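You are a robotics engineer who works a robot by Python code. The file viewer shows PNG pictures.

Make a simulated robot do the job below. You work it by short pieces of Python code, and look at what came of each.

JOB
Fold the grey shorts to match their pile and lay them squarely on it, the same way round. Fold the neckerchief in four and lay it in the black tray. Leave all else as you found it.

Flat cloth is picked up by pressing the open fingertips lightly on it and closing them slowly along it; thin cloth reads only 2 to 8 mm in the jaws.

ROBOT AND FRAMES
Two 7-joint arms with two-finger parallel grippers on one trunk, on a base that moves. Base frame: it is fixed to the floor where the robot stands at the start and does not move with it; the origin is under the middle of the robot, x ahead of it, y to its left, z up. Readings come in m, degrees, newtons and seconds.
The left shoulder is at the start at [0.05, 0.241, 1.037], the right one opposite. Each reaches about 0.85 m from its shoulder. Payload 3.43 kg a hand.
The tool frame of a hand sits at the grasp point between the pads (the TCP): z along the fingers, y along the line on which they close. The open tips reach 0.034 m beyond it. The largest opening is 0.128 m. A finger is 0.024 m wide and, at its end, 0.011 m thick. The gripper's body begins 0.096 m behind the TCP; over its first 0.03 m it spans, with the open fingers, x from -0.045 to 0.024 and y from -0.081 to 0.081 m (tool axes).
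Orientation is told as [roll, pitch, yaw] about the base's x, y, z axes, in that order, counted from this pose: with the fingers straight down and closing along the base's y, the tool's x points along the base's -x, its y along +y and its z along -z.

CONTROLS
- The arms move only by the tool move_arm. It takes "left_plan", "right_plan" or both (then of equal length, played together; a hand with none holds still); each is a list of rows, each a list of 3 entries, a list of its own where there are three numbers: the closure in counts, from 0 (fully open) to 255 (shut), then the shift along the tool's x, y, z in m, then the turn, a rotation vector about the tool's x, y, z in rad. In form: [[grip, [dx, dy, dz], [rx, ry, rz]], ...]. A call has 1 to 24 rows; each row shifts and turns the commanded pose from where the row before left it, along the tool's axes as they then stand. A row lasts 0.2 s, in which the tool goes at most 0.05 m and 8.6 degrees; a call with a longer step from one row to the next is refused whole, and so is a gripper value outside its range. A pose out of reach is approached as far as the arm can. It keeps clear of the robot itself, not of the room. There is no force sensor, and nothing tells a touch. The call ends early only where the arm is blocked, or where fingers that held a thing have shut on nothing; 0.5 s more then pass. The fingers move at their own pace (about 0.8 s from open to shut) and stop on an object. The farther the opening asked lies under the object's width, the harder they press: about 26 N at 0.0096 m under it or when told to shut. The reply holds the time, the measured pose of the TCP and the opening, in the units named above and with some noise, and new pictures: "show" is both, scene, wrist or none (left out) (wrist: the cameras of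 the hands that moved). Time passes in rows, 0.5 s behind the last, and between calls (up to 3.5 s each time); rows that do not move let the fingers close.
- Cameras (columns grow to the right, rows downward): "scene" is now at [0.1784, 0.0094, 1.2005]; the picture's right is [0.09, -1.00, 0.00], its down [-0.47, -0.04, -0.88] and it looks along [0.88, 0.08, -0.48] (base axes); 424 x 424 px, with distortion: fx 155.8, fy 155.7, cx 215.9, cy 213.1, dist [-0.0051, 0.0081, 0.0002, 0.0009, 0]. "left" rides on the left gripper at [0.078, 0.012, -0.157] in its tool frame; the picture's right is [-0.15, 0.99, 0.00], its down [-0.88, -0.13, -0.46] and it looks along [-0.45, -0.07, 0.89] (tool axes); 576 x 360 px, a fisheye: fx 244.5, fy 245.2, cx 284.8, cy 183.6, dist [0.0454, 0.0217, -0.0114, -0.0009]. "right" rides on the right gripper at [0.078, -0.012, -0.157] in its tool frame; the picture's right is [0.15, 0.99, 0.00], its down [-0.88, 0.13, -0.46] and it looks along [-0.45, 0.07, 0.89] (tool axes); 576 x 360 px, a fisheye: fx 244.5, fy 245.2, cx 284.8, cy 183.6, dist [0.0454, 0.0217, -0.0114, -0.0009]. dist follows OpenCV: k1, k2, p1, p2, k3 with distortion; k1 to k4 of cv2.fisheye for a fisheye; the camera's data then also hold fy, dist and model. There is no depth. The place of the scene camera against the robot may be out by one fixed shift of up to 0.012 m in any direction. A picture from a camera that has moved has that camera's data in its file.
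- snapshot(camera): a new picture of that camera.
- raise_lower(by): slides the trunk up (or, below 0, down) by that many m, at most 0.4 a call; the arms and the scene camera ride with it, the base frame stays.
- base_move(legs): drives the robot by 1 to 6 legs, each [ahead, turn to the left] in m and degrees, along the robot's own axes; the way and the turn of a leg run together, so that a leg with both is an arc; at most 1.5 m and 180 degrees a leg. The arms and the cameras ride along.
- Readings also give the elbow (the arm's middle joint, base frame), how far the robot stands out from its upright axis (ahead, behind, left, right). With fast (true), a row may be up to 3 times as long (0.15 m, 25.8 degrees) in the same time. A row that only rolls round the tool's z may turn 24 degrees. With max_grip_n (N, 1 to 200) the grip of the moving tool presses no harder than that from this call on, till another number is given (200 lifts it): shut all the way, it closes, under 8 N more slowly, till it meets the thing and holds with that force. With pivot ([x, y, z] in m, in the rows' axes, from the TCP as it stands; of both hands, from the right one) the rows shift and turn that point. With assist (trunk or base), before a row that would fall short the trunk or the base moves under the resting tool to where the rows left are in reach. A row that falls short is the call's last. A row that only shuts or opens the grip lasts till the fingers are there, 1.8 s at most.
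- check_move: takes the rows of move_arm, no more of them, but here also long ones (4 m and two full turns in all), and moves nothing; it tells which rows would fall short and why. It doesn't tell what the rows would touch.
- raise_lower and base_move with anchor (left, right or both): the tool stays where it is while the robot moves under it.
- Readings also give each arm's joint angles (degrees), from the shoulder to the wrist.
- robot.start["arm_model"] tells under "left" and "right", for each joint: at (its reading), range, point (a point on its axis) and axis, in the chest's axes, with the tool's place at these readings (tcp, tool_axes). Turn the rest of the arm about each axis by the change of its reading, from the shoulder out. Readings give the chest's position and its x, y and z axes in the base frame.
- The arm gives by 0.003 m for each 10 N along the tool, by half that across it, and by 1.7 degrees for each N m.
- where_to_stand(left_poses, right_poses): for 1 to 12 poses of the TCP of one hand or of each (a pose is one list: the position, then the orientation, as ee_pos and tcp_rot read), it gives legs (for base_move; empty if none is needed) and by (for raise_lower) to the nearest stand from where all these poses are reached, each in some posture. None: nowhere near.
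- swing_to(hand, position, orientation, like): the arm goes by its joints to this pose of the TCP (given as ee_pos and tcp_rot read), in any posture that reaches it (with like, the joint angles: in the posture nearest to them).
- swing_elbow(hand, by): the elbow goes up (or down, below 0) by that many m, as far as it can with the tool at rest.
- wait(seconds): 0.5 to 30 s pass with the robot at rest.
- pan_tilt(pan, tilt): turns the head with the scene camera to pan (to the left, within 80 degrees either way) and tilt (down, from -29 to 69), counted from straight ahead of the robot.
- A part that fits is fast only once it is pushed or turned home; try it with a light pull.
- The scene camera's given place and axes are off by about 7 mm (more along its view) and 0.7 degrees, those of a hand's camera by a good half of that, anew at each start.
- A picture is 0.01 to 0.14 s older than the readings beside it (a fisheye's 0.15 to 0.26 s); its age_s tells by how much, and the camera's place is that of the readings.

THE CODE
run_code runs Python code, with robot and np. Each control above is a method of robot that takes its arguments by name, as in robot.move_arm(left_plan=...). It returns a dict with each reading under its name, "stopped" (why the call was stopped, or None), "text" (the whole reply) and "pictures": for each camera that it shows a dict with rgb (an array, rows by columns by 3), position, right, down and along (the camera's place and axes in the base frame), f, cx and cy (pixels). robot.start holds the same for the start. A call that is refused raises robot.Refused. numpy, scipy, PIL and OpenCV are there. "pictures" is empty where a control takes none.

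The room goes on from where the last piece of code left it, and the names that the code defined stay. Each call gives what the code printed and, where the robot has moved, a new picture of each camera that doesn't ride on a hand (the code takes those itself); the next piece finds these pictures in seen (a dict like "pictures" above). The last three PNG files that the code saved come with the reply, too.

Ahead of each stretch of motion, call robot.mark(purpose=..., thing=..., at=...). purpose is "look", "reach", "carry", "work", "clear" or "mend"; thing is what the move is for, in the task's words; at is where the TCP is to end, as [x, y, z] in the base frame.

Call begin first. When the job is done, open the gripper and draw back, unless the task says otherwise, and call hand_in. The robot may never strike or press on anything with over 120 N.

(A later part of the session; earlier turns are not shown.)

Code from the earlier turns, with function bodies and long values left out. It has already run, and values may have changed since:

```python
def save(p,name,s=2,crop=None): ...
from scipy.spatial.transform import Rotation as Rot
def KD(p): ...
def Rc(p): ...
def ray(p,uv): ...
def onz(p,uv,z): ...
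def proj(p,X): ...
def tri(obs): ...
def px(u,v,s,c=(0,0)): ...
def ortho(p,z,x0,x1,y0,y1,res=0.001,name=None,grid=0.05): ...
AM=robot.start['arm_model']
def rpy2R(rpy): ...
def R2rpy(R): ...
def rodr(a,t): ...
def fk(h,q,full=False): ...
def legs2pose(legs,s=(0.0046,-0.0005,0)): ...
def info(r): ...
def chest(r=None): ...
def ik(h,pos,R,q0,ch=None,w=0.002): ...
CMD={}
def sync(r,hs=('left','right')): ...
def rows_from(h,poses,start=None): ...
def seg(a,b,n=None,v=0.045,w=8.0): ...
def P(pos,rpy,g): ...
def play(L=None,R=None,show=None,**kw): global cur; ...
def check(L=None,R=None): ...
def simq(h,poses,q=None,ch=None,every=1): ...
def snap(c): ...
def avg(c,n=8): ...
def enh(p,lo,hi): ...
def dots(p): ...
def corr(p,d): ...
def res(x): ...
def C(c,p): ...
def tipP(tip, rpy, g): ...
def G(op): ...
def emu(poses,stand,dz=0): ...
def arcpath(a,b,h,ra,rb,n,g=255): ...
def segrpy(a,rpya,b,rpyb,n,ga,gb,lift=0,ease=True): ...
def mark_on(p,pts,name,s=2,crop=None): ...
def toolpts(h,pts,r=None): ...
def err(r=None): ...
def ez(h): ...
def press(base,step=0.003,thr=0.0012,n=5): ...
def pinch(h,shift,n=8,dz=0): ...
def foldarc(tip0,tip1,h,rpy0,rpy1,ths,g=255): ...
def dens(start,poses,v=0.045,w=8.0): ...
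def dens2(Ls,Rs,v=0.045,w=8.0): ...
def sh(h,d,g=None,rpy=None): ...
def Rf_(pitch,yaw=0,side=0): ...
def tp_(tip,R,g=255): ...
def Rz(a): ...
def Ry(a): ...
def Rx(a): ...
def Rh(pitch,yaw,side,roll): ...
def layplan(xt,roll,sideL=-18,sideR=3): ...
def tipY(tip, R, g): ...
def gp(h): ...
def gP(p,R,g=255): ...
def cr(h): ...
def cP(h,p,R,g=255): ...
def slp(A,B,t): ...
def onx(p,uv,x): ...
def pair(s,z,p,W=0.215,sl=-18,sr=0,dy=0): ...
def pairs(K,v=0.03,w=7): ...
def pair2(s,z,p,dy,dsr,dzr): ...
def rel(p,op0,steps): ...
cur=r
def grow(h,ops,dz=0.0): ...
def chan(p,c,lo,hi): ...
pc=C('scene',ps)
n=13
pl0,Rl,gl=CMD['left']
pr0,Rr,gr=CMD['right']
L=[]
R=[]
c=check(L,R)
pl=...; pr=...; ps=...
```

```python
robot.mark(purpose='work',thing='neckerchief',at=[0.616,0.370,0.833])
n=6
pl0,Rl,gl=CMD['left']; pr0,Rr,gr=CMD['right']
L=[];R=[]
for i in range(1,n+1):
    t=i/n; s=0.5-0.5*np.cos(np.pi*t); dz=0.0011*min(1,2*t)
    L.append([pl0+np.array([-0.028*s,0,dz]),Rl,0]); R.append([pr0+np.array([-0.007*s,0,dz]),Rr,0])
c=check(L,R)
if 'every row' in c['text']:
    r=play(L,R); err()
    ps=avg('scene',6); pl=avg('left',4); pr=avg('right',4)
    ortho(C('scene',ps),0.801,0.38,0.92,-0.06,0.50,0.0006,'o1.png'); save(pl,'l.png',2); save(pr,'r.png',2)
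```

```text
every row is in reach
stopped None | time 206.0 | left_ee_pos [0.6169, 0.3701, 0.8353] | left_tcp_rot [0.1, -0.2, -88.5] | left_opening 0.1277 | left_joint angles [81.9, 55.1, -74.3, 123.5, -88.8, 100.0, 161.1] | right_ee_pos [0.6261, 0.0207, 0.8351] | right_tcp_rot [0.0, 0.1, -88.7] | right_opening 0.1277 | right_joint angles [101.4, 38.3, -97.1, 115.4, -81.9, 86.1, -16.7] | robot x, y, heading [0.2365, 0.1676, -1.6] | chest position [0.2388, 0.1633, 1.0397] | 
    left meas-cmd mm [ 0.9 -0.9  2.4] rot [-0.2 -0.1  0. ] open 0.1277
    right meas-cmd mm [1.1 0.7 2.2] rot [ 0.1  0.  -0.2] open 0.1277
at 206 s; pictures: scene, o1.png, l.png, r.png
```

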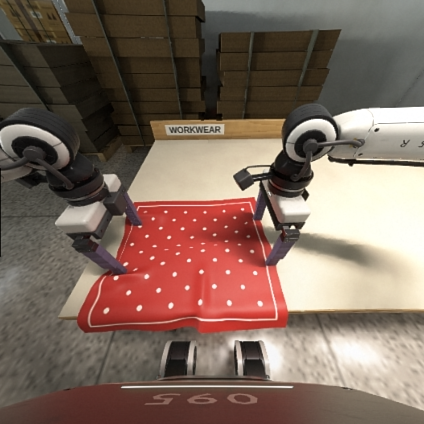

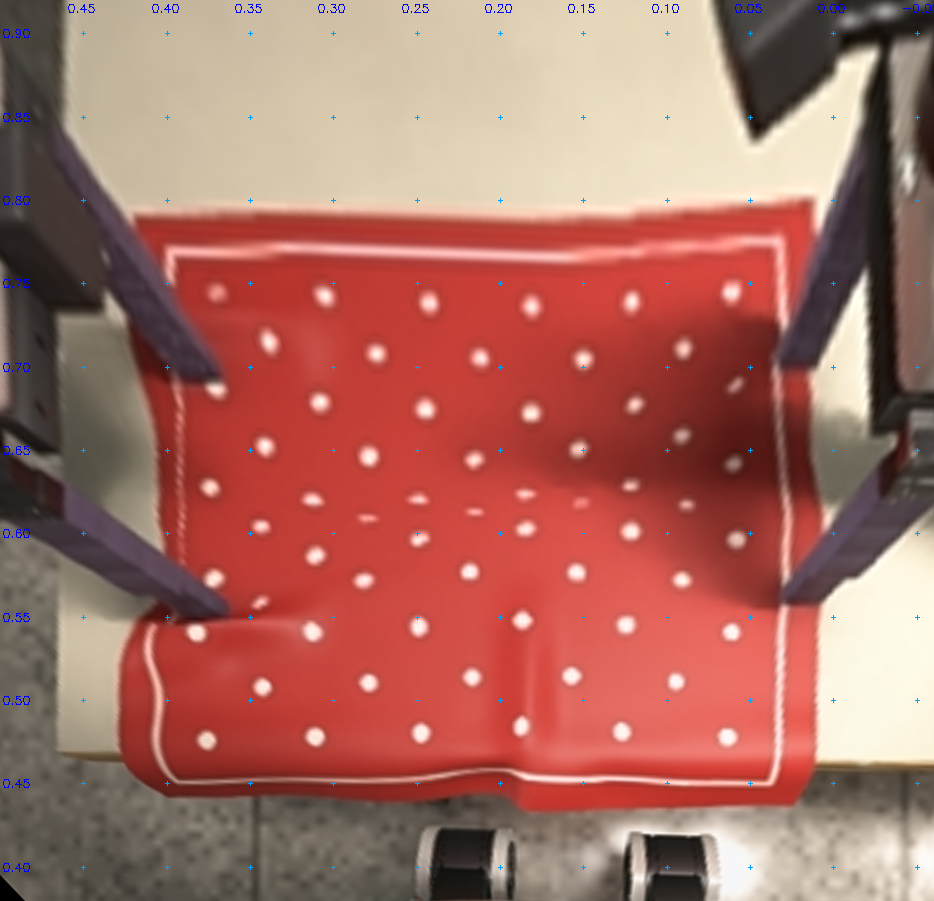

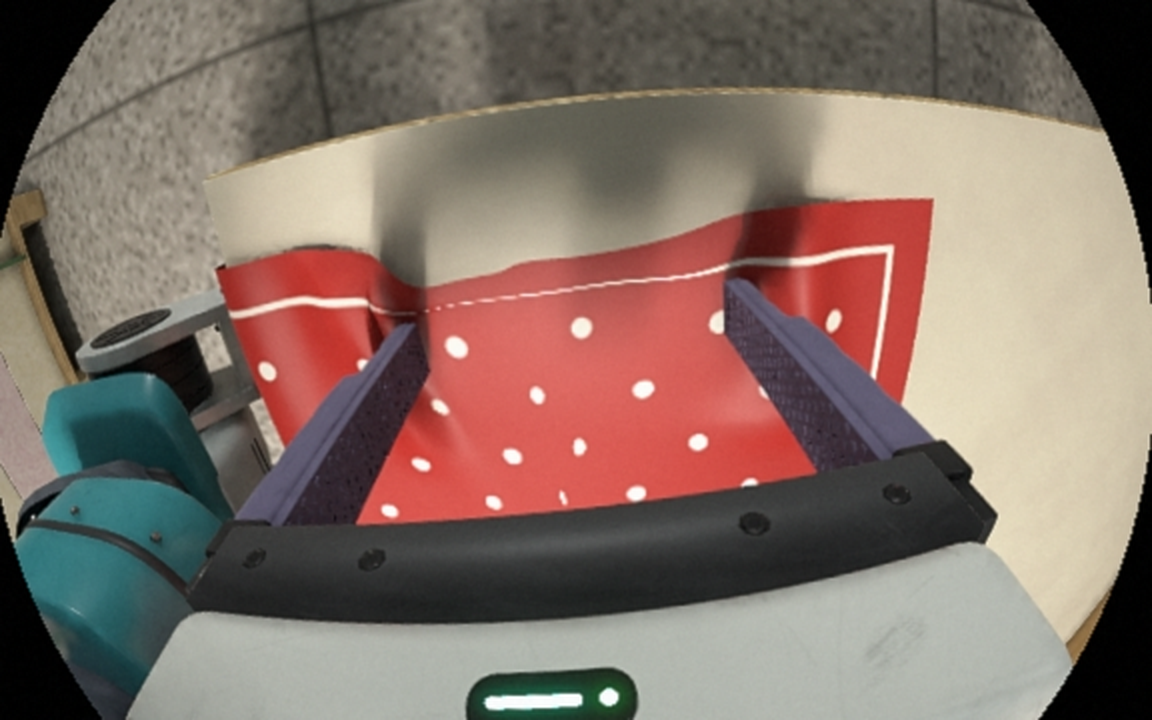

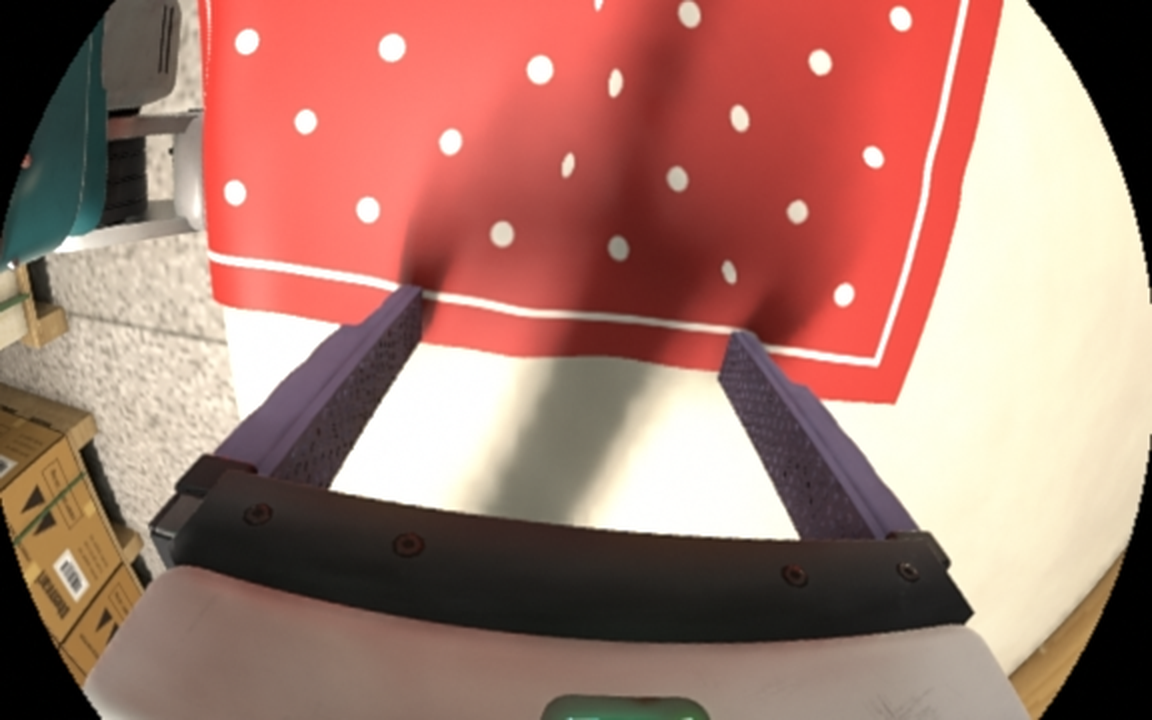

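```python
def HP(h,tip,psi,pitch,al,g,roll=0):
    a=np.radians(psi);b=np.radians(pitch);c=np.radians(al)
    f=np.array([np.cos(a),np.sin(a),0]);e=np.array([-np.sin(a),np.cos(a),0])
    d=np.cos(b)*f-np.sin(b)*np.array([0,0,1.]);inw=-e if h=='left' else e
    z=np.cos(c)*d+np.sin(c)*inw;y=np.cross(d,e);x=np.cross(y,z)
    R=np.c_[x,y,z]
    if roll: R=R@Rot.from_euler('z',roll,degrees=True).as_matrix()
    return [np.array(tip,float)-0.034*z,R,g]
def fe(psi):
    a=np.radians(psi);return np.array([np.cos(a),np.sin(a),0]),np.array([-np.sin(a),np.cos(a),0])
def seq1(psi,aL,aR,ov=0.04):
    f,e=fe(psi);Z=np.array([0,0,1.])
    A=np.array([0.46-ov,0.462+ov-0.21*f[1],0.801]) if psi>10 else np.array([0.50,0.502,0.801])
    out={}
    for h,al,y0,s in (('left',aL,0.41,0.012),('right',aR,0.025,0.408)):
        b=A-s*e
        out[h]=[HP(h,[0.37,y0,0.86],0,55,al,0),HP(h,[0.39,y0,0.80],0,0,al,0),HP(h,[0.455,y0,0.80],0,0,al,0),
                HP(h,[0.50,y0,1.0],0,15,al,0),HP(h,[0.50,y0,1.21],0,30,al,0),HP(h,b+0.40*Z+0.01*f,psi,30,al,0),
                HP(h,b+0.30*Z+0.11*f,psi,25,al,0),HP(h,b+0.19*Z+0.21*f,psi,20,al,0),HP(h,b+0.13*Z+0.10*f,psi,35,al,0),HP(h,b+0.012*Z+0.035*f,psi,45,al,0)]
    return out
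def chk(L,R,stand,dz):
    a={'left_plan':rows_from('left',emu(L,stand,dz)),'right_plan':rows_from('right',emu(R,stand,dz))}
    try: return robot.check_move(**a)['text']
    except robot.Refused as e: return 'REF '+str(e)
for psi,aL,aR,st,dz in [(0,15,15,(-0.03,0.2,0),0.08),(30,25,5,(-0.02,0.16,0),0.08),(40,25,5,(0.0,0.16,0),0.08),(45,30,0,(0.02,0.16,0),0.08)]:
    o=seq1(psi,aL,aR); print(psi,aL,aR,st,dz,chk(o['left'],o['right'],st,dz))
print(AM['left']['range'])
```

```text
0 15 15 (-0.03, 0.2, 0) 0.08 left hand would fall short: row 1, 2, 3, 4, 5 (row 1: joint 4 at its end (1 is at the shoulder); short by 0.005 m and 8.0 degrees; another posture of the arm reaches the last pose; with assist the robot looks for a place from which the rows are in reach)
right hand would fall short: row 1, 2, 3, 4, 5 (row 1: joint 4 at its end (1 is at the shoulder); short by 0.011 m and 7.0 degrees; another posture of the arm reaches the last pose; with assist the robot looks for a place from which the rows are in reach)
30 25 5 (-0.02, 0.16, 0) 0.08 left hand would fall short: row 2, 3, 4, 6, 10 (row 2: joint 4, 5 at its end (1 is at the shoulder); short by 0.059 m and 37.0 degrees; another posture of the arm reaches the last pose; with assist the robot looks for a place from which the rows are in reach)
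right hand would fall short: row 1, 2, 3, 4, 5 (row 1: joint 4 at its end (1 is at the shoulder); short by 0.006 m and 6.0 degrees; another posture of the arm reaches the last pose; with assist the robot looks for a place from which the rows are in reach)
40 25 5 (0.0, 0.16, 0) 0.08 left hand would fall short: row 2, 3, 4, 6, 7, 8, 9, 10 (row 2: joint 4 at its end (1 is at the shoulder); short by 0.085 m and 55.0 degrees; another posture of the arm reaches the last pose; with assist the robot looks for a place from which the rows are in reach)
right hand would fall short: row 1, 2, 3, 4, 5, 8 (row 1: joint 4 at its end (1 is at the shoulder); short by 0.013 m and 9.0 degrees; another posture of the arm reaches the last pose; with assist the robot looks for a place from which the rows are in reach)
45 30 0 (0.02, 0.16, 0) 0.08 left hand would fall short: row 6, 7, 8, 9, 10 (row 6: joint 2, 7 at its end (1 is at the shoulder); short by 0.042 m and 18.0 degrees; another posture of the arm reaches the last pose; with assist the robot looks for a place from which the rows are in reach)
right hand would fall short: row 1, 2, 3, 4, 5, 8 (row 1: joint 4 at its end (1 is at the shoulder); short by 0.02 m and 11.0 degrees; another posture of the arm reaches the last pose; with assist the robot looks for a place from which the rows are in reach)
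[[-66.0, 170.0], [-23.0, 147.0], [-147.0, 147.0], [2.0, 144.0], [-164.0, 164.0], [-115.0, 115.0], [-172.0, 172.0]]
at 206 s; pictures: scene
```

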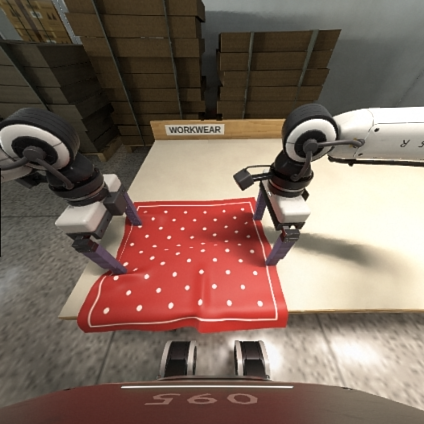

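```python
def CH(st,z): return (np.array([st[0],st[1],z]),Rz(st[2]))
def densify(keys,v=0.06,w=12):
    out=[keys[0]];idx=[0]
    for a,b in zip(keys[:-1],keys[1:]): out+=seg(a,b,v=v,w=w);idx.append(len(out)-1)
    return out,idx
def simk(h,keys,ch,q=None,pr=True):
    q=np.array(cur[h+'_joint angles']) if q is None else np.array(q,float)
    ps,idx=densify(keys);worst=0
    for i,(p,R,g) in enumerate(ps):
        q,e,a=ik(h,p,R,q,ch);worst=max(worst,e)
        if i in idx and pr:
            w=p-0.236*R[:,2];wl=ch[1].T@(w-ch[0]);s=np.array([0.05,0.241 if h=='left' else -0.241,0])
            print(' ',h[0],idx.index(i),q.round(0),'err',round(worst,3),round(a,1),'wrist',wl.round(2),'d',round(np.linalg.norm(wl-s),2));worst=0
    return q
for psi,aL,aR,st,z in [(35,15,10,(-0.06,0.16,0),1.14)]:
    o=seq1(psi,aL,aR)
    for h,y0 in (('left',0.41),('right',0.025)):
        al=aL if h=='left' else aR
        keys=[HP(h,[0.33,y0-0.03*(h=='left'),0.90],0,90,0,0),HP(h,[0.38,y0,0.84],0,35,al,0)]+o[h][1:]
        simk(h,keys,CH(st,z))
```

```text
l 0 [ 82.  54. -75. 119. -90. 100. 155.] err 0.0 0.0 wrist [0.39 0.22 0.03] d 0.34
  l 1 [ -28.   62.   -1.  140. -163.   41.  141.] err 0.001 0.0 wrist [ 0.23  0.32 -0.15] d 0.24
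  l 2 [ -34.   27.   -4.  112. -163.  -16.   93.] err 0.0 0.0 wrist [ 0.19  0.32 -0.34] d 0.38
  l 3 [ -21.   28.   -8.  105. -162.  -11.   95.] err 0.0 0.0 wrist [ 0.25  0.32 -0.34] d 0.4
  l 4 [   4.   40.    1.  133. -149.   52.  111.] err 0.0 0.0 wrist [ 0.31  0.32 -0.07] d 0.28
  l 5 [  68.   41.  -13.  116. -122.  102.  121.] err 0.0 0.0 wrist [0.33 0.32 0.2 ] d 0.36
  l 6 [ 102.   44.  -58.  127. -123.  114.  171.] err 0.016 7.1 wrist [0.27 0.15 0.19] d 0.31
  l 7 [  79.   50.  -62.  128. -152.  103.  171.] err 0.008 0.0 wrist [0.34 0.2  0.07] d 0.31
  l 8 [  69.   56.  -70.  111. -163.   75.  171.] err 0.006 5.4 wrist [ 0.42  0.25 -0.06] d 0.37
  l 9 [  49.   49.  -53.  126. -163.   93.  171.] err 0.004 2.3 wrist [ 0.35  0.2  -0.06] d 0.31
  l 10 [  32.   45.  -48.  125. -163.   89.  171.] err 0.009 6.7 wrist [ 0.32  0.18 -0.14] d 0.31
  r 0 [101.  39. -97. 116. -82.  86. -14.] err 0.0 0.0 wrist [ 0.39 -0.14  0.03] d 0.36
  r 1 [ 111.   18. -146.  142. -163.   80.   55.] err 0.011 6.5 wrist [ 0.22 -0.18 -0.15] d 0.23
  r 2 [  86.   -2. -146.  121. -163.  114.   63.] err 0.042 24.6 wrist [ 0.18 -0.18 -0.34] d 0.37
  r 3 [  87.   -1. -146.  111. -163.  109.   61.] err 0.041 24.7 wrist [ 0.25 -0.18 -0.34] d 0.4
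  r 4 [ 132.   22. -146.  134. -163.   71.   50.] err 0.034 6.6 wrist [ 0.3  -0.18 -0.07] d 0.27
  r 5 [ 165.   34. -137.  118.  -95.   41.  -11.] err 0.0 0.0 wrist [ 0.33 -0.18  0.2 ] d 0.35
  r 6 [ 116.   33. -100.   60.  -51.   47. -110.] err 0.0 0.0 wrist [ 0.56 -0.28  0.19] d 0.55
  r 7 [  98.   18.  -93.   39.  -47.   39. -127.] err 0.0 0.0 wrist [ 0.63 -0.23  0.07] d 0.59
  r 8 [  84.   -4.  -81.    8.  -38.   30. -157.] err 0.036 6.7 wrist [ 0.71 -0.17 -0.06] d 0.66
  r 9 [  86.   13.  -96.   32.  -47.   38. -133.] err 0.011 0.0 wrist [ 0.64 -0.22 -0.06] d 0.6
  r 10 [  81.   20. -103.   43.  -50.   35. -128.] err 0.0 0.0 wrist [ 0.62 -0.24 -0.14] d 0.58
at 206 s; pictures: none, as the robot has not moved
```

```python
ROLL={'left':0,'right':180}
def HQ(h,tip,psi,pitch,al,g): return HP(h,tip,psi,pitch,al,g,ROLL[h])
def seqX(al=35,x0=0.485):
    Z=np.array([0,0,1.]);f=np.array([1.,0,0]);out={}
    for h,y0,y1 in (('left',0.40,0.48),('right',0.035,0.105)):
        b=np.array([x0,y1,0.801]);s=1 if h=='left' else -1
        out[h]=[HQ(h,[0.39,y0+s*0.05,0.79],0,0,al,0),HQ(h,[0.448,y0,0.80],0,0,al,0),
                HQ(h,[0.50,y0,1.0],0,20,al,0),HQ(h,[0.50,y0,1.22],0,35,al,0),HQ(h,b+0.40*Z+0.01*f,0,35,al,0),
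                HQ(h,b+0.30*Z+0.11*f,0,35,al,0),HQ(h,b+0.19*Z+0.21*f,0,30,al,0),HQ(h,b+0.13*Z+0.10*f,0,40,al,0),HQ(h,b+0.012*Z+0.035*f,0,52,al,0)]
    return out
o=seqX()
for h in ('left','right'):
    simk(h,o[h],CH((-0.08,0.172,-1.6),1.04),q=[0,35,-30,115,-70,40,40])
```

```text
l 0 [-26.  24.  24. 113. -64.  44.   7.] err 0.0 0.0 wrist [ 0.24  0.44 -0.25] d 0.37
  l 1 [-15.  27.  11. 112. -75.  34.  16.] err 0.0 0.0 wrist [ 0.3   0.39 -0.24] d 0.38
  l 2 [  27.   50.    2.  118. -104.   60.   96.] err 0.0 0.0 wrist [0.36 0.39 0.04] d 0.35
  l 3 [  92.   40.  -20.   84. -100.   98.  110.] err 0.0 0.0 wrist [0.39 0.39 0.31] d 0.48
  l 4 [ 88.  48. -15.  79. -96. 100. 100.] err 0.0 0.0 wrist [0.38 0.47 0.29] d 0.5
  l 5 [  77.   43.  -17.   69. -100.   87.   86.] err 0.0 0.0 wrist [0.48 0.48 0.19] d 0.53
  l 6 [  73.   34.  -18.   47. -102.   70.   62.] err 0.0 0.0 wrist [0.57 0.48 0.06] d 0.58
  l 7 [ 50.  47. -12.  80. -97.  76.  82.] err 0.0 0.0 wrist [0.48 0.48 0.03] d 0.49
  l 8 [ 31.  51.  -9.  88. -94.  74.  86.] err 0.0 0.0 wrist [ 0.45  0.48 -0.05] d 0.47
  r 0 [-23.  28.   3. 120. -75.  26.  13.] err 0.0 0.0 wrist [ 0.26 -0.33 -0.25] d 0.34
  r 1 [ -8.  24.  -8. 115. -98.  22.  33.] err 0.0 0.0 wrist [ 0.31 -0.28 -0.24] d 0.36
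  r 2 [  37.   20.   -4.  121. -130.   79.   97.] err 0.0 0.0 wrist [ 0.38 -0.28  0.04] d 0.33
  r 3 [  89.   15.  -10.   86. -122.  107.  113.] err 0.0 0.0 wrist [ 0.41 -0.28  0.31] d 0.47
  r 4 [  86.    9.  -15.   92. -126.  105.  120.] err 0.0 0.0 wrist [ 0.4  -0.21  0.29] d 0.45
  r 5 [  75.    9.  -18.   81. -131.   88.  107.] err 0.0 0.0 wrist [ 0.5  -0.21  0.19] d 0.49
  r 6 [  68.    6.  -19.   62. -131.   64.   87.] err 0.0 0.0 wrist [ 0.59 -0.21  0.06] d 0.54
  r 7 [  52.   12.  -19.   92. -133.   79.  104.] err 0.0 0.0 wrist [ 0.5  -0.21  0.03] d 0.45
  r 8 [  38.   15.  -20.  100. -132.   82.  109.] err 0.0 0.0 wrist [ 0.47 -0.21 -0.05] d 0.42
at 206 s; pictures: none, as the robot has not moved
```

```python
a=ortho(pl,0.0,-2.5,1.5,-1.5,2.8,0.005,'o1.png',grid=0.5)
b=ortho(pr,0.0,-2.5,1.5,-2.8,1.5,0.005,'o2.png',grid=0.5)
c=ortho(C('scene',ps),0.0,-0.8,2.0,-0.8,2.5,0.004,'o3.png',grid=0.5)
```

```text
at 206 s; pictures: o1.png, o2.png, o3.png
```

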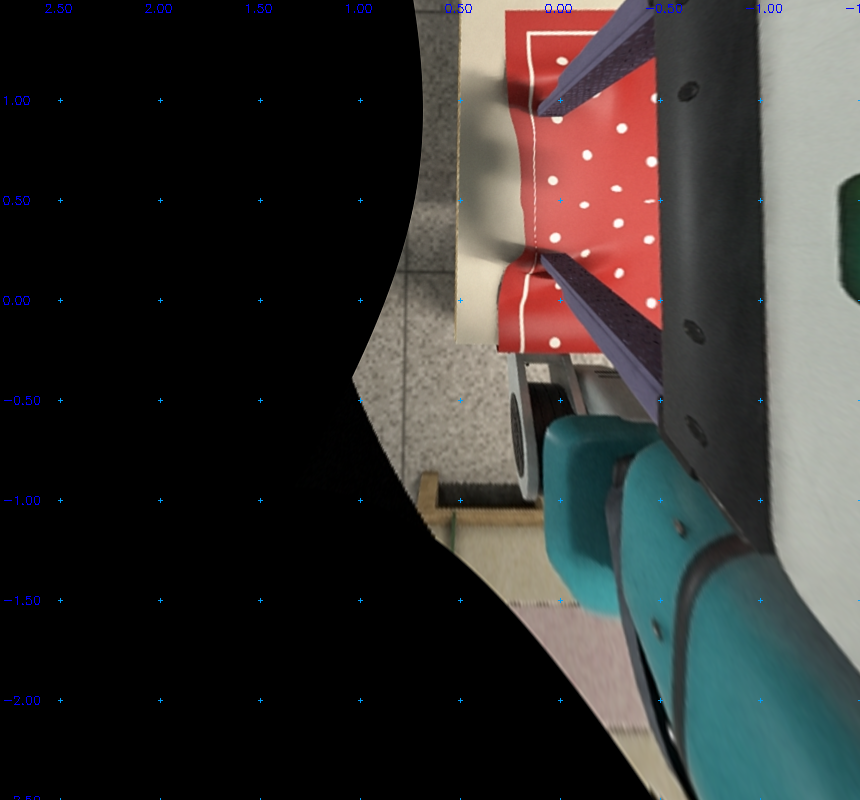

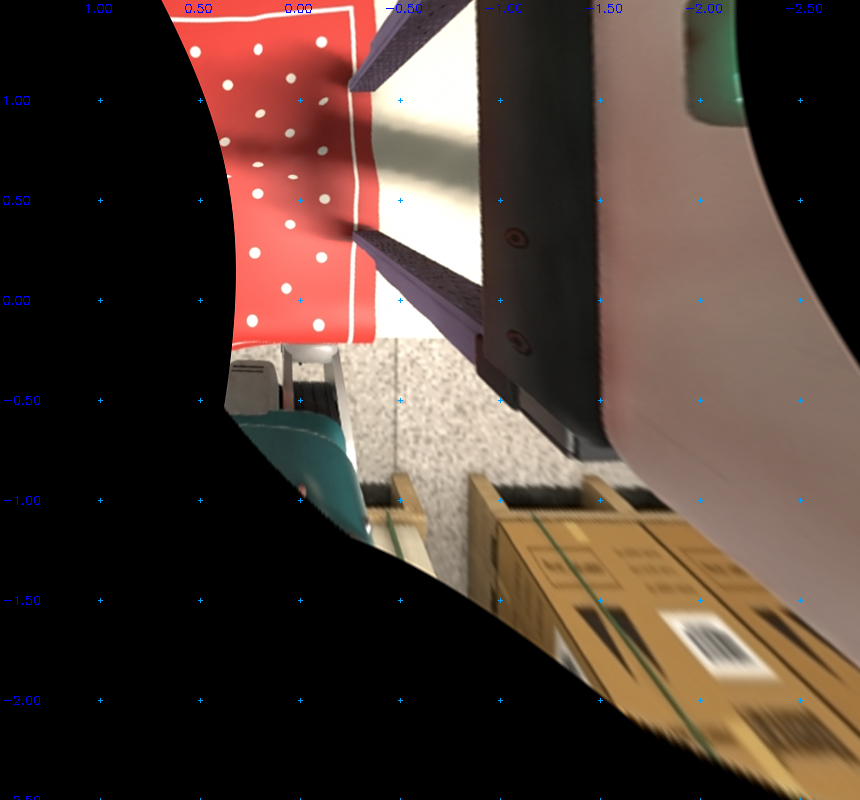

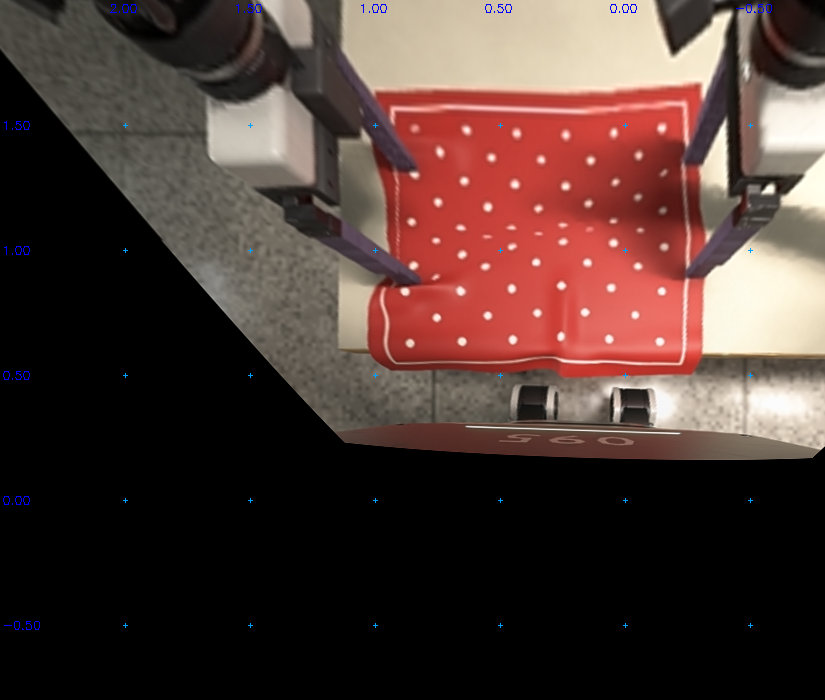

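```python
robot.mark(purpose='reach',thing='neckerchief',at=[0.30,0.38,0.885])
L=[sh('left',[0,0,z]) for z in (0.012,0.035,0.052)]; R=[sh('right',[0,0,z]) for z in (0.012,0.035,0.052)]
r=play(L,R)
if not r['stopped']:
    r=robot.base_move(legs=[[-0.32,0]]); cur=r; sync(r); info(r)
    ps=avg('scene',8); pl=avg('left',3); pr=avg('right',3)
    save(ps,'s.png',6,(110,130,290,260)); save(pl,'l.png',2); save(pr,'r.png',2)
```

```text
stopped None | time 207.4 | left_ee_pos [0.6158, 0.3713, 0.8853] | left_tcp_rot [0.1, -0.1, -88.5] | left_opening 0.1281 | left_joint angles [92.5, 54.7, -75.7, 121.8, -80.1, 102.9, 161.5] | right_ee_pos [0.6248, 0.0197, 0.8845] | right_tcp_rot [0.0, 0.0, -88.7] | right_opening 0.1281 | right_joint angles [107.8, 38.2, -94.6, 113.8, -74.6, 90.4, -17.9] | robot x, y, heading [0.2365, 0.1676, -1.6] | chest position [0.239, 0.1635, 1.0368] | 
stopped None | time 209.8 | left_ee_pos [0.2924, 0.3813, 0.885] | left_tcp_rot [0.1, -0.1, -88.4] | left_opening 0.1281 | left_joint angles [92.5, 54.7, -75.7, 121.8, -80.1, 102.9, 161.5] | right_ee_pos [0.3023, 0.0295, 0.8854] | right_tcp_rot [0.0, 0.0, -88.6] | right_opening 0.1281 | right_joint angles [107.9, 38.2, -94.5, 113.7, -74.6, 90.4, -17.9] | robot x, y, heading [-0.0844, 0.1711, -1.4] | chest position [-0.0842, 0.1727, 1.0368] |
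at 210 s; pictures: scene, s.png, l.png, r.png
```

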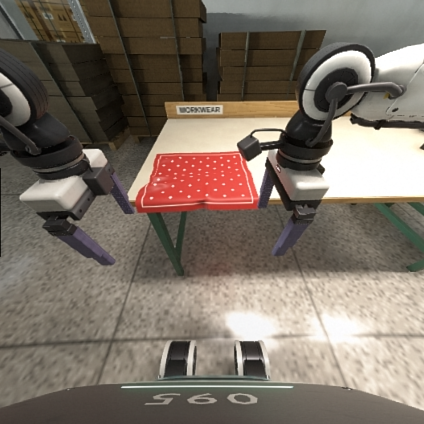

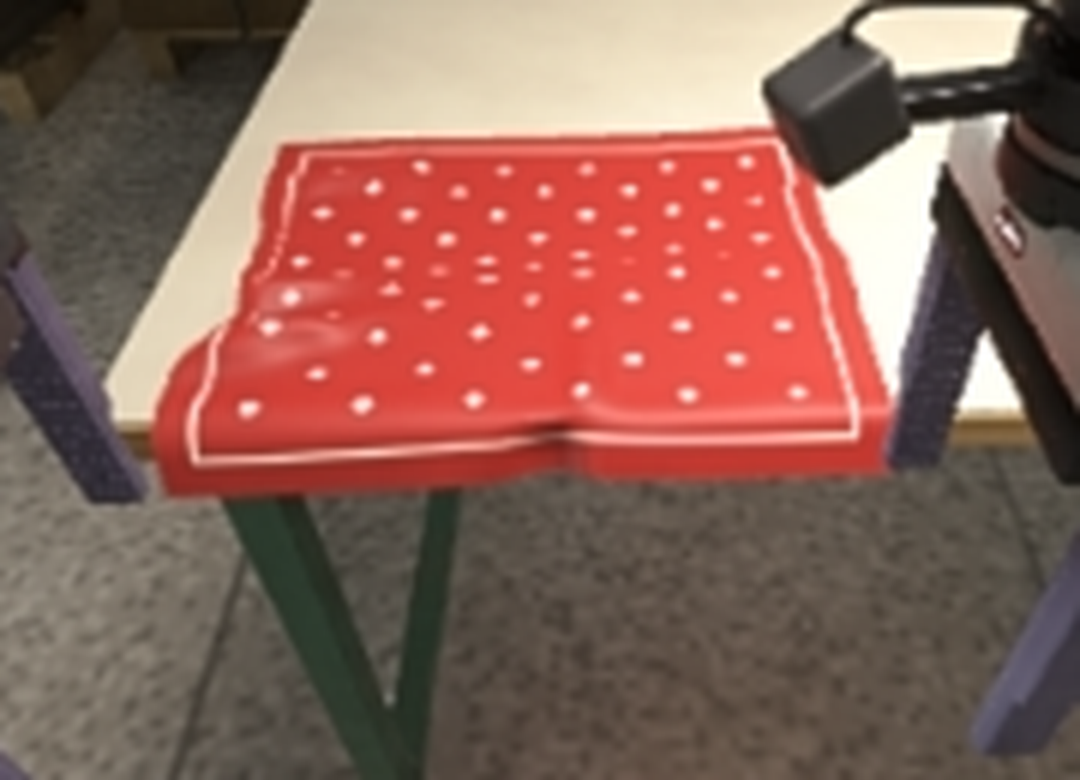

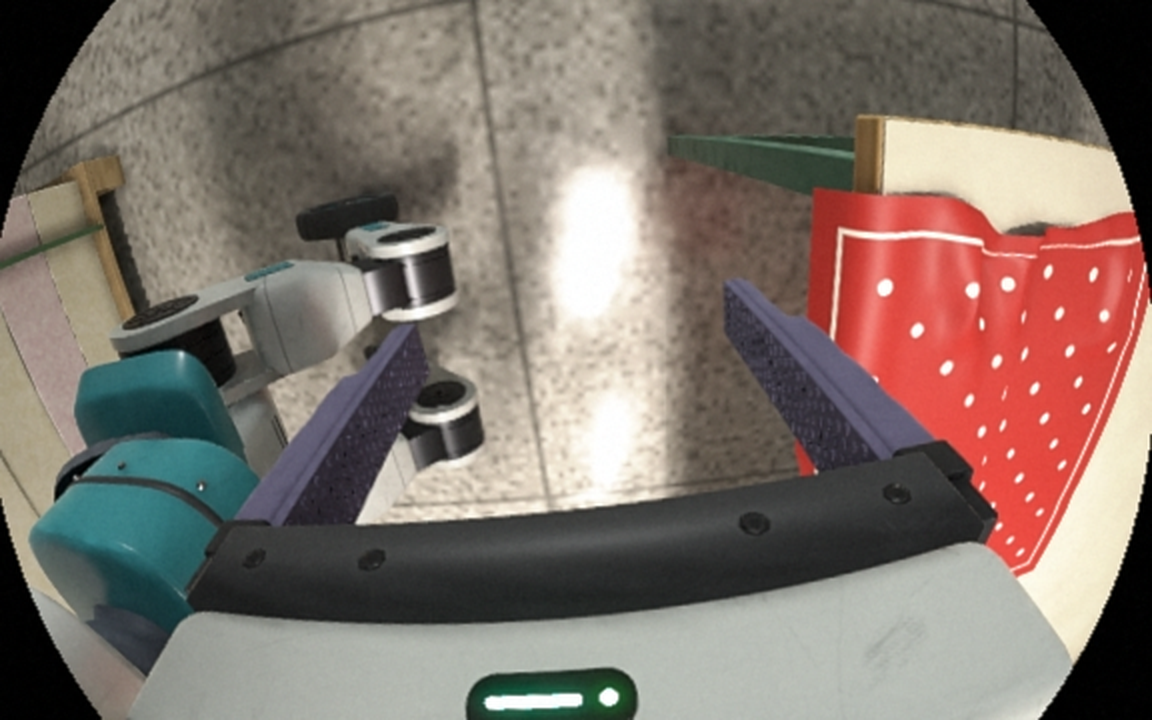

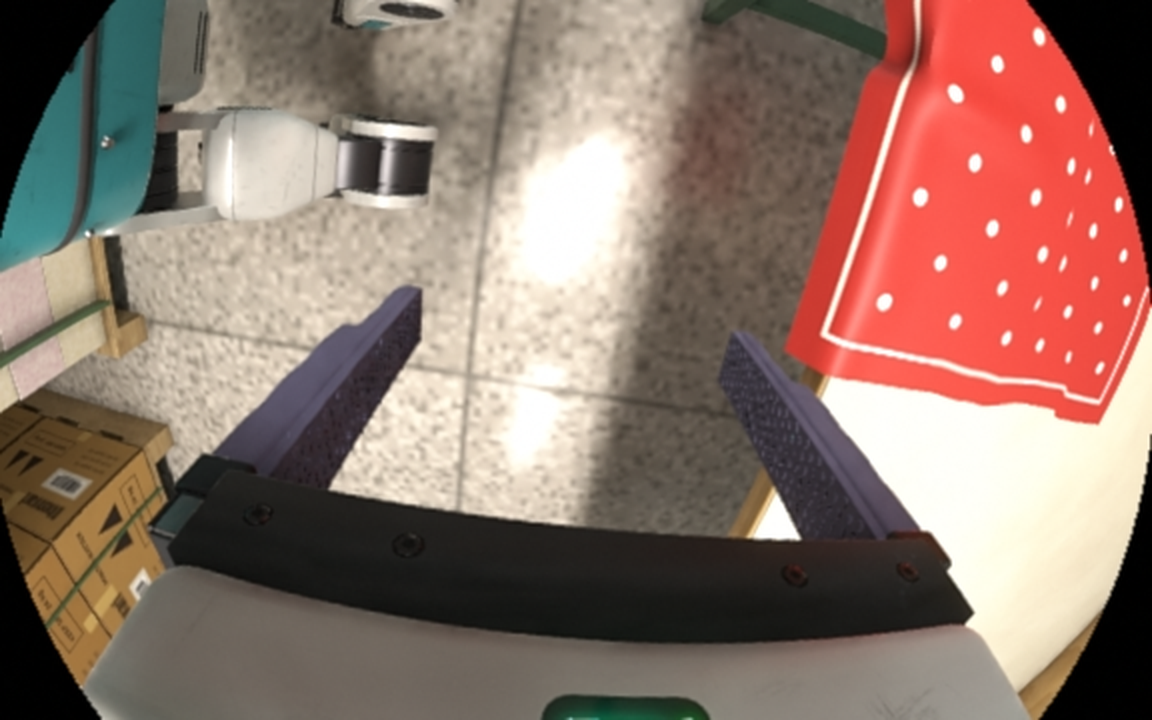

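```python
pc=C('scene',ps)
print('L corner',tri([(pl,px(813,188,2)),(pc,px(166,496,6,(110,130)))]))
print('L white corner',tri([(pl,px(840,232,2)),(pc,px(196,461,6,(110,130)))]))
print('L dot',tri([(pl,px(885,287,2)),(pc,px(248,409,6,(110,130)))]),onz(pl,[px(885,287,2)],0.801))
print('R corner',tri([(pr,px(788,351,2)),(pc,px(889,474,6,(110,130)))]))
print('R white corner',tri([(pr,px(825,334,2)),(pc,px(856,435,6,(110,130)))]))
print('R dot',tri([(pr,px(884,302,2)),(pc,px(797,392,6,(110,130)))]),onz(pr,[px(884,302,2)],0.801))
print('table L',onz(pl,[px(884,118,2),px(884,190,2)],0.800), onz(pl,[px(857,118,2),px(853,190,2)],0.78))
print('table R',onz(pr,[px(832,378,2),px(748,537,2)],0.800))
print('cloth side L',onz(pl,[px(890,194,2),px(940,195,2)],0.802),'R',onz(pr,[px(835,376,2),px(900,389,2)],0.801))
```

```text
L corner (array([0.4385, 0.4199, 0.773 ]), [0.0022, 0.0022])
L white corner (array([0.4462, 0.398 , 0.7929]), [0.0019, 0.0019])
L dot (array([0.469 , 0.3698, 0.8095]), [0.0018, 0.0018]) [[0.47298322 0.36744052 0.801     ]]
R corner (array([0.4552, 0.0046, 0.7617]), [0.0021, 0.0021])
R white corner (array([0.4597, 0.0291, 0.7896]), [0.001, 0.001])
R dot (array([0.4864, 0.0597, 0.7989]), [0.0014, 0.0014]) [[0.48425286 0.05875795 0.801     ]]
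table L [[0.46555785 0.46168304 0.8       ]
 [0.46702978 0.42316735 0.8       ]] [[0.46088642 0.46119489 0.78      ]
 [0.45907792 0.42029302 0.78      ]]
table R [[ 0.46981618  0.00469339  0.8       ]
 [ 0.46376344 -0.13197413  0.8       ]]
cloth side L [[0.46981065 0.42127851 0.802     ]
 [0.50551588 0.42086097 0.802     ]] R [[0.47060812 0.00677101 0.801     ]
 [0.52563899 0.00610665 0.801     ]]
at 210 s; pictures: none, as the robot has not moved
```

```python
AL=35
g62=G(0.066)
PRE={'left':HQ('left',[0.402,0.399+0.045,0.783],0,0,AL,g62),'right':HQ('right',[0.402,0.026-0.045,0.783],0,0,AL,g62)}
def fkw(h,q):
    c,Rc_=chest();a,b=fk(h,q);return c+Rc_@a,Rc_@b
paths={}
for h,seed in (('left',[5,45,-25,112,-70,40,50]),('right',[5,45,-35,118,-70,30,50])):
    q0=np.array(cur[h+'_joint angles']);q1,e,a=ik(h,PRE[h][0],PRE[h][1],np.array(seed,float));print(h,q1.round(0),e,a)
    ps_=[]
    for t in np.linspace(0,1,9):
        p,R=fkw(h,q0+(q1-q0)*t);print('  ',(p+0.034*R[:,2]).round(3),R[:,2].round(2),R[:,0].round(2))
    print(np.degrees(Rot.from_matrix(CMD[h][1].T@PRE[h][1]).magnitude()))
L,R=dens2([PRE['left']],[PRE['right']]);print(len(L));c=check(L,R)
simq('left',L,every=3);simq('right',R,every=3)
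```

```text
left [-23.  25.  21. 111. -65.  42.   7.] 2.291066141593086e-05 0.010123332531920782
   [0.292 0.381 0.851] [ 0. -0. -1.] [-0.03  1.   -0.  ]
   [0.281 0.304 0.838] [-0.08 -0.27 -0.96] [ 0.32  0.9  -0.28]
   [0.27  0.239 0.844] [-0.16 -0.53 -0.83] [ 0.56  0.65 -0.52]
   [0.272 0.193 0.865] [-0.18 -0.76 -0.63] [ 0.7   0.35 -0.62]
   [0.292 0.174 0.889] [-0.12 -0.92 -0.38] [ 0.8   0.14 -0.58]
   [0.33  0.19  0.901] [ 0.05 -0.99 -0.14] [ 0.88  0.11 -0.45]
   [0.374 0.242 0.888] [ 0.3  -0.95  0.02] [ 0.91  0.28 -0.31]
   [0.405 0.329 0.847] [ 0.58 -0.81  0.07] [ 0.81  0.56 -0.18]
   [0.402 0.444 0.783] [ 0.82 -0.57 -0.  ] [ 0.57  0.82 -0.  ]
95.53756334046733
right [-19.  30.   0. 117. -71.  24.  11.] 2.790572796736739e-05 0.015348055443775467
   [0.303 0.03  0.852] [ 0.  0. -1.] [-0.02  1.    0.  ]
   [0.274 0.114 0.831] [-0.12  0.3  -0.95] [0.02 0.96 0.3 ]
   [0.251 0.184 0.839] [-0.21  0.57 -0.79] [0.16 0.82 0.55]
   [0.247 0.23  0.865] [-0.23  0.8  -0.56] [0.38 0.6  0.7 ]
   [0.269 0.245 0.893] [-0.14  0.95 -0.29] [0.61 0.32 0.72]
   [0.312 0.226 0.906] [ 0.05  1.   -0.07] [ 0.79 -0.    0.61]
   [0.361 0.172 0.891] [0.32 0.95 0.07] [ 0.86 -0.32  0.41]
   [0.397 0.088 0.847] [0.6  0.8  0.09] [ 0.78 -0.6   0.18]
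   [ 0.402 -0.019  0.783] [ 0.82  0.57 -0.  ] [ 0.57 -0.82 -0.  ]
156.41401352139638
20
left hand would fall short: row 15, 16, 17, 18, 19, 20 (row 15: joint 3, 5 at its end (1 is at the shoulder); short by 0.003 m and 2.0 degrees; another posture of the arm reaches the last pose; with assist the robot looks for a place from which the rows are in reach)
0 [0.296 0.385 0.88 ] [ 92.  58. -75. 125. -84. 100. 160.] 0.0 0.0
3 [0.309 0.398 0.865] [ 87.  69. -75. 135. -95.  87. 153.] 0.0 0.0
6 [0.321 0.41  0.849] [  81.   81.  -77.  142. -109.   70.  147.] 0.0 0.0
8 [0.329 0.418 0.839] [  76.   88.  -81.  143. -119.   54.  143.] 0.003 0.8
9 [0.333 0.422 0.834] [  73.   92.  -83.  143. -125.   45.  142.] 0.0035 1.0
10 [0.337 0.427 0.829] [  71.   95.  -87.  143. -135.   37.  145.] 0.0021 0.6
12 [0.346 0.435 0.819] [  71.   97.  -98.  141. -162.   23.  159.] 0.0 0.0
14 [0.354 0.443 0.808] [ 117.  105. -146.  135. -163.   11.  146.] 0.0031 1.1
15 [0.358 0.447 0.803] [ 116.  106. -146.  131. -163.    3.  143.] 0.009 3.0
18 [0.37  0.459 0.788] [  95.   87. -146.  117. -104.  -41.   80.] 0.0 0.0
19 [0.374 0.464 0.783] [  90.   82. -146.  111. -105.  -51.   82.] 0.0 0.0
0 [0.306 0.026 0.88 ] [106.  42. -94. 113. -73.  87. -17.] 0.0 0.0
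3 [0.317 0.016 0.865] [ 99.  54. -93. 113. -68.  75. -14.] 0.0 0.0
6 [0.327 0.006 0.85 ] [ 91.  65. -92. 113. -61.  61. -13.] 0.0 0.0
9 [ 0.338 -0.005  0.834] [ 81.  73. -92. 113. -50.  45. -17.] 0.0 0.0
12 [ 0.349 -0.015  0.819] [ 67.  78. -90. 114. -26.  30. -31.] 0.0 0.0
15 [ 0.36  -0.025  0.803] [ 40.  78. -74. 115.  17.  21. -66.] 0.0 0.0
18 [ 0.371 -0.035  0.788] [  13.   72.  -54.  117.   62.   23. -103.] 0.0 0.0
19 [ 0.374 -0.039  0.783] [   8.   69.  -50.  117.   73.   26. -112.] 0.0 0.0
at 210 s; pictures: scene
```

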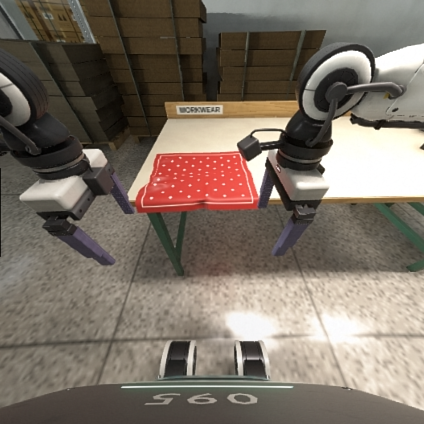

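```python
def smooth_path(keys,n):
    # quadratic-like flowing path through start, mid, end
    from scipy.spatial.transform import RotationSpline
    from scipy.interpolate import CubicSpline
    tk=np.linspace(0,1,len(keys))
    cs=CubicSpline(tk,[k[0] for k in keys]);rs=RotationSpline(tk,Rot.from_matrix([k[1] for k in keys]))
    return [[cs(t),rs(t).as_matrix(),float(np.interp(t,tk,[k[2] for k in keys]))] for t in np.arange(1,n+1)/n]
def maxstep(h,ps):
    rows=rows_from(h,ps);return round(max(np.linalg.norm(r[1]) for r in rows),4),round(np.degrees(max(np.linalg.norm(r[2]) for r in rows)),1)
def Rzx(z,x):
    z=np.array(z,float);z/=np.linalg.norm(z);x=np.array(x,float);x-=z*(x@z);x/=np.linalg.norm(x);return np.c_[x,np.cross(z,x),z]
mL=tp_([0.345,0.40,0.835],Rzx([0.33,-0.55,-0.76],[0.45,0.8,-0.4]),G(0.095))
mR=tp_([0.345,0.02,0.835],Rzx([0.36,0.50,-0.78],[0.9,0.2,0.45]),G(0.095))
L=smooth_path([CMD['left'],mL,PRE['left']],20);R=smooth_path([CMD['right'],mR,PRE['right']],20)
print(maxstep('left',L),maxstep('right',R));c=check(L,R)
qL=simq('left',L,every=3);qR=simq('right',R,every=3)
```

```text
(np.float64(0.012), np.float64(6.4)) (np.float64(0.0123), np.float64(8.4))
every row is in reach
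0 [0.297 0.385 0.885] [ 91.  58. -74. 123. -81. 100. 157.] 0.0 0.0
3 [0.309 0.395 0.882] [ 87.  69. -71. 126. -81.  87. 141.] 0.0 0.0
6 [0.321 0.407 0.874] [ 81.  80. -71. 126. -78.  72. 121.] 0.0 0.0
9 [0.334 0.419 0.861] [ 76.  89. -74. 126. -73.  54. 102.] 0.0 0.0
12 [0.346 0.431 0.843] [ 71.  96. -83. 128. -69.  30.  80.] 0.0 0.0
15 [0.358 0.445 0.821] [ 102.  100. -128.  126.  -35.    9.   25.] 0.0001 0.0
18 [0.37  0.459 0.793] [  98.   89. -146.  117.   70.   37.  -92.] 0.0 0.0
19 [0.374 0.464 0.783] [  90.   82. -146.  111.   74.   51.  -98.] 0.0 0.0
0 [0.305 0.028 0.886] [107.  41. -94. 114. -74.  88. -13.] 0.0 0.0
3 [0.313 0.021 0.883] [106.  51. -94. 119. -76.  78.   5.] 0.0 0.0
6 [0.322 0.012 0.875] [103.  61. -94. 125. -82.  66.  24.] 0.0 0.0
9 [0.333 0.003 0.862] [ 97.  71. -96. 130. -90.  51.  42.] 0.0 0.0
12 [ 0.344 -0.008  0.844] [  88.   80. -100.  132.  -98.   28.   53.] 0.0 0.0
15 [ 0.356 -0.02   0.821] [  55.   83.  -83.  128. -113.    1.   70.] 0.0002 0.2
18 [ 0.37  -0.034  0.793] [ 42.  77. -86. 120. -98. -28.  62.] 0.0 0.0
19 [ 0.374 -0.039  0.783] [ 39.  73. -87. 117. -97. -36.  64.] 0.0 0.0
at 210 s; pictures: scene
```

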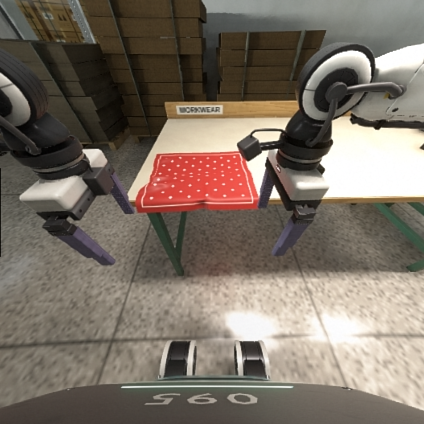

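```python
o=seqX()
LL=L[1::2]+o['left'][1:];RR=R[1::2]+o['right'][1:]
c=check(LL,RR)
print(cur['left_elbow'],cur['right_elbow'])
```

```text
every row is in reach
[0.173, 0.649, 1.05] [0.198, -0.252, 1.114]
at 210 s; pictures: scene
```

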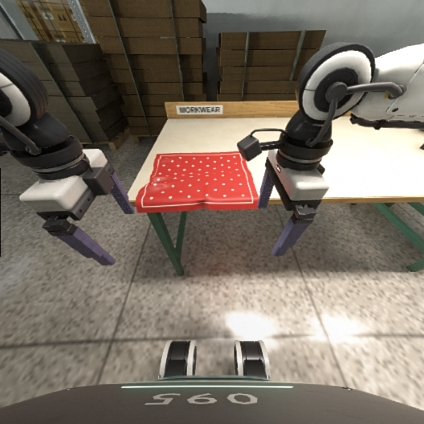

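```python
robot.mark(purpose='reach',thing='neckerchief',at=[float(v) for v in PRE['left'][0]])
r=play(L,R); err()
print(r['left_elbow'],r['right_elbow'])
ps=avg('scene',6); pl=avg('left',4); pr=avg('right',4)
save(ps,'s.png',4,(70,120,330,280)); save(pl,'l.png',2); save(pr,'r.png',2)
```

```text
stopped None | time 217.3 | left_ee_pos [0.3736, 0.4634, 0.7833] | left_tcp_rot [89.9, -0.1, -125.1] | left_opening 0.0661 | left_joint angles [49.2, 84.9, -101.1, 111.2, 68.9, 45.3, -95.2] | right_ee_pos [0.3735, -0.0386, 0.783] | right_tcp_rot [-90.1, 0.3, 124.8] | right_opening 0.0661 | right_joint angles [-7.6, 61.6, -30.3, 117.0, -122.7, -16.6, 78.5] | robot x, y, heading [-0.0826, 0.1716, -1.7] | chest position [-0.085, 0.1727, 1.0371] | 
    left meas-cmd mm [-0.5 -0.1  0.3] rot [-0.   0.1 -0.1] open 0.0661
    right meas-cmd mm [-0.6 -0.1 -0. ] rot [-0.2 -0.3 -0.2] open 0.0661
[0.013, 0.718, 1.003] [-0.053, -0.337, 0.88]
at 217 s; pictures: scene, s.png, l.png, r.png
```

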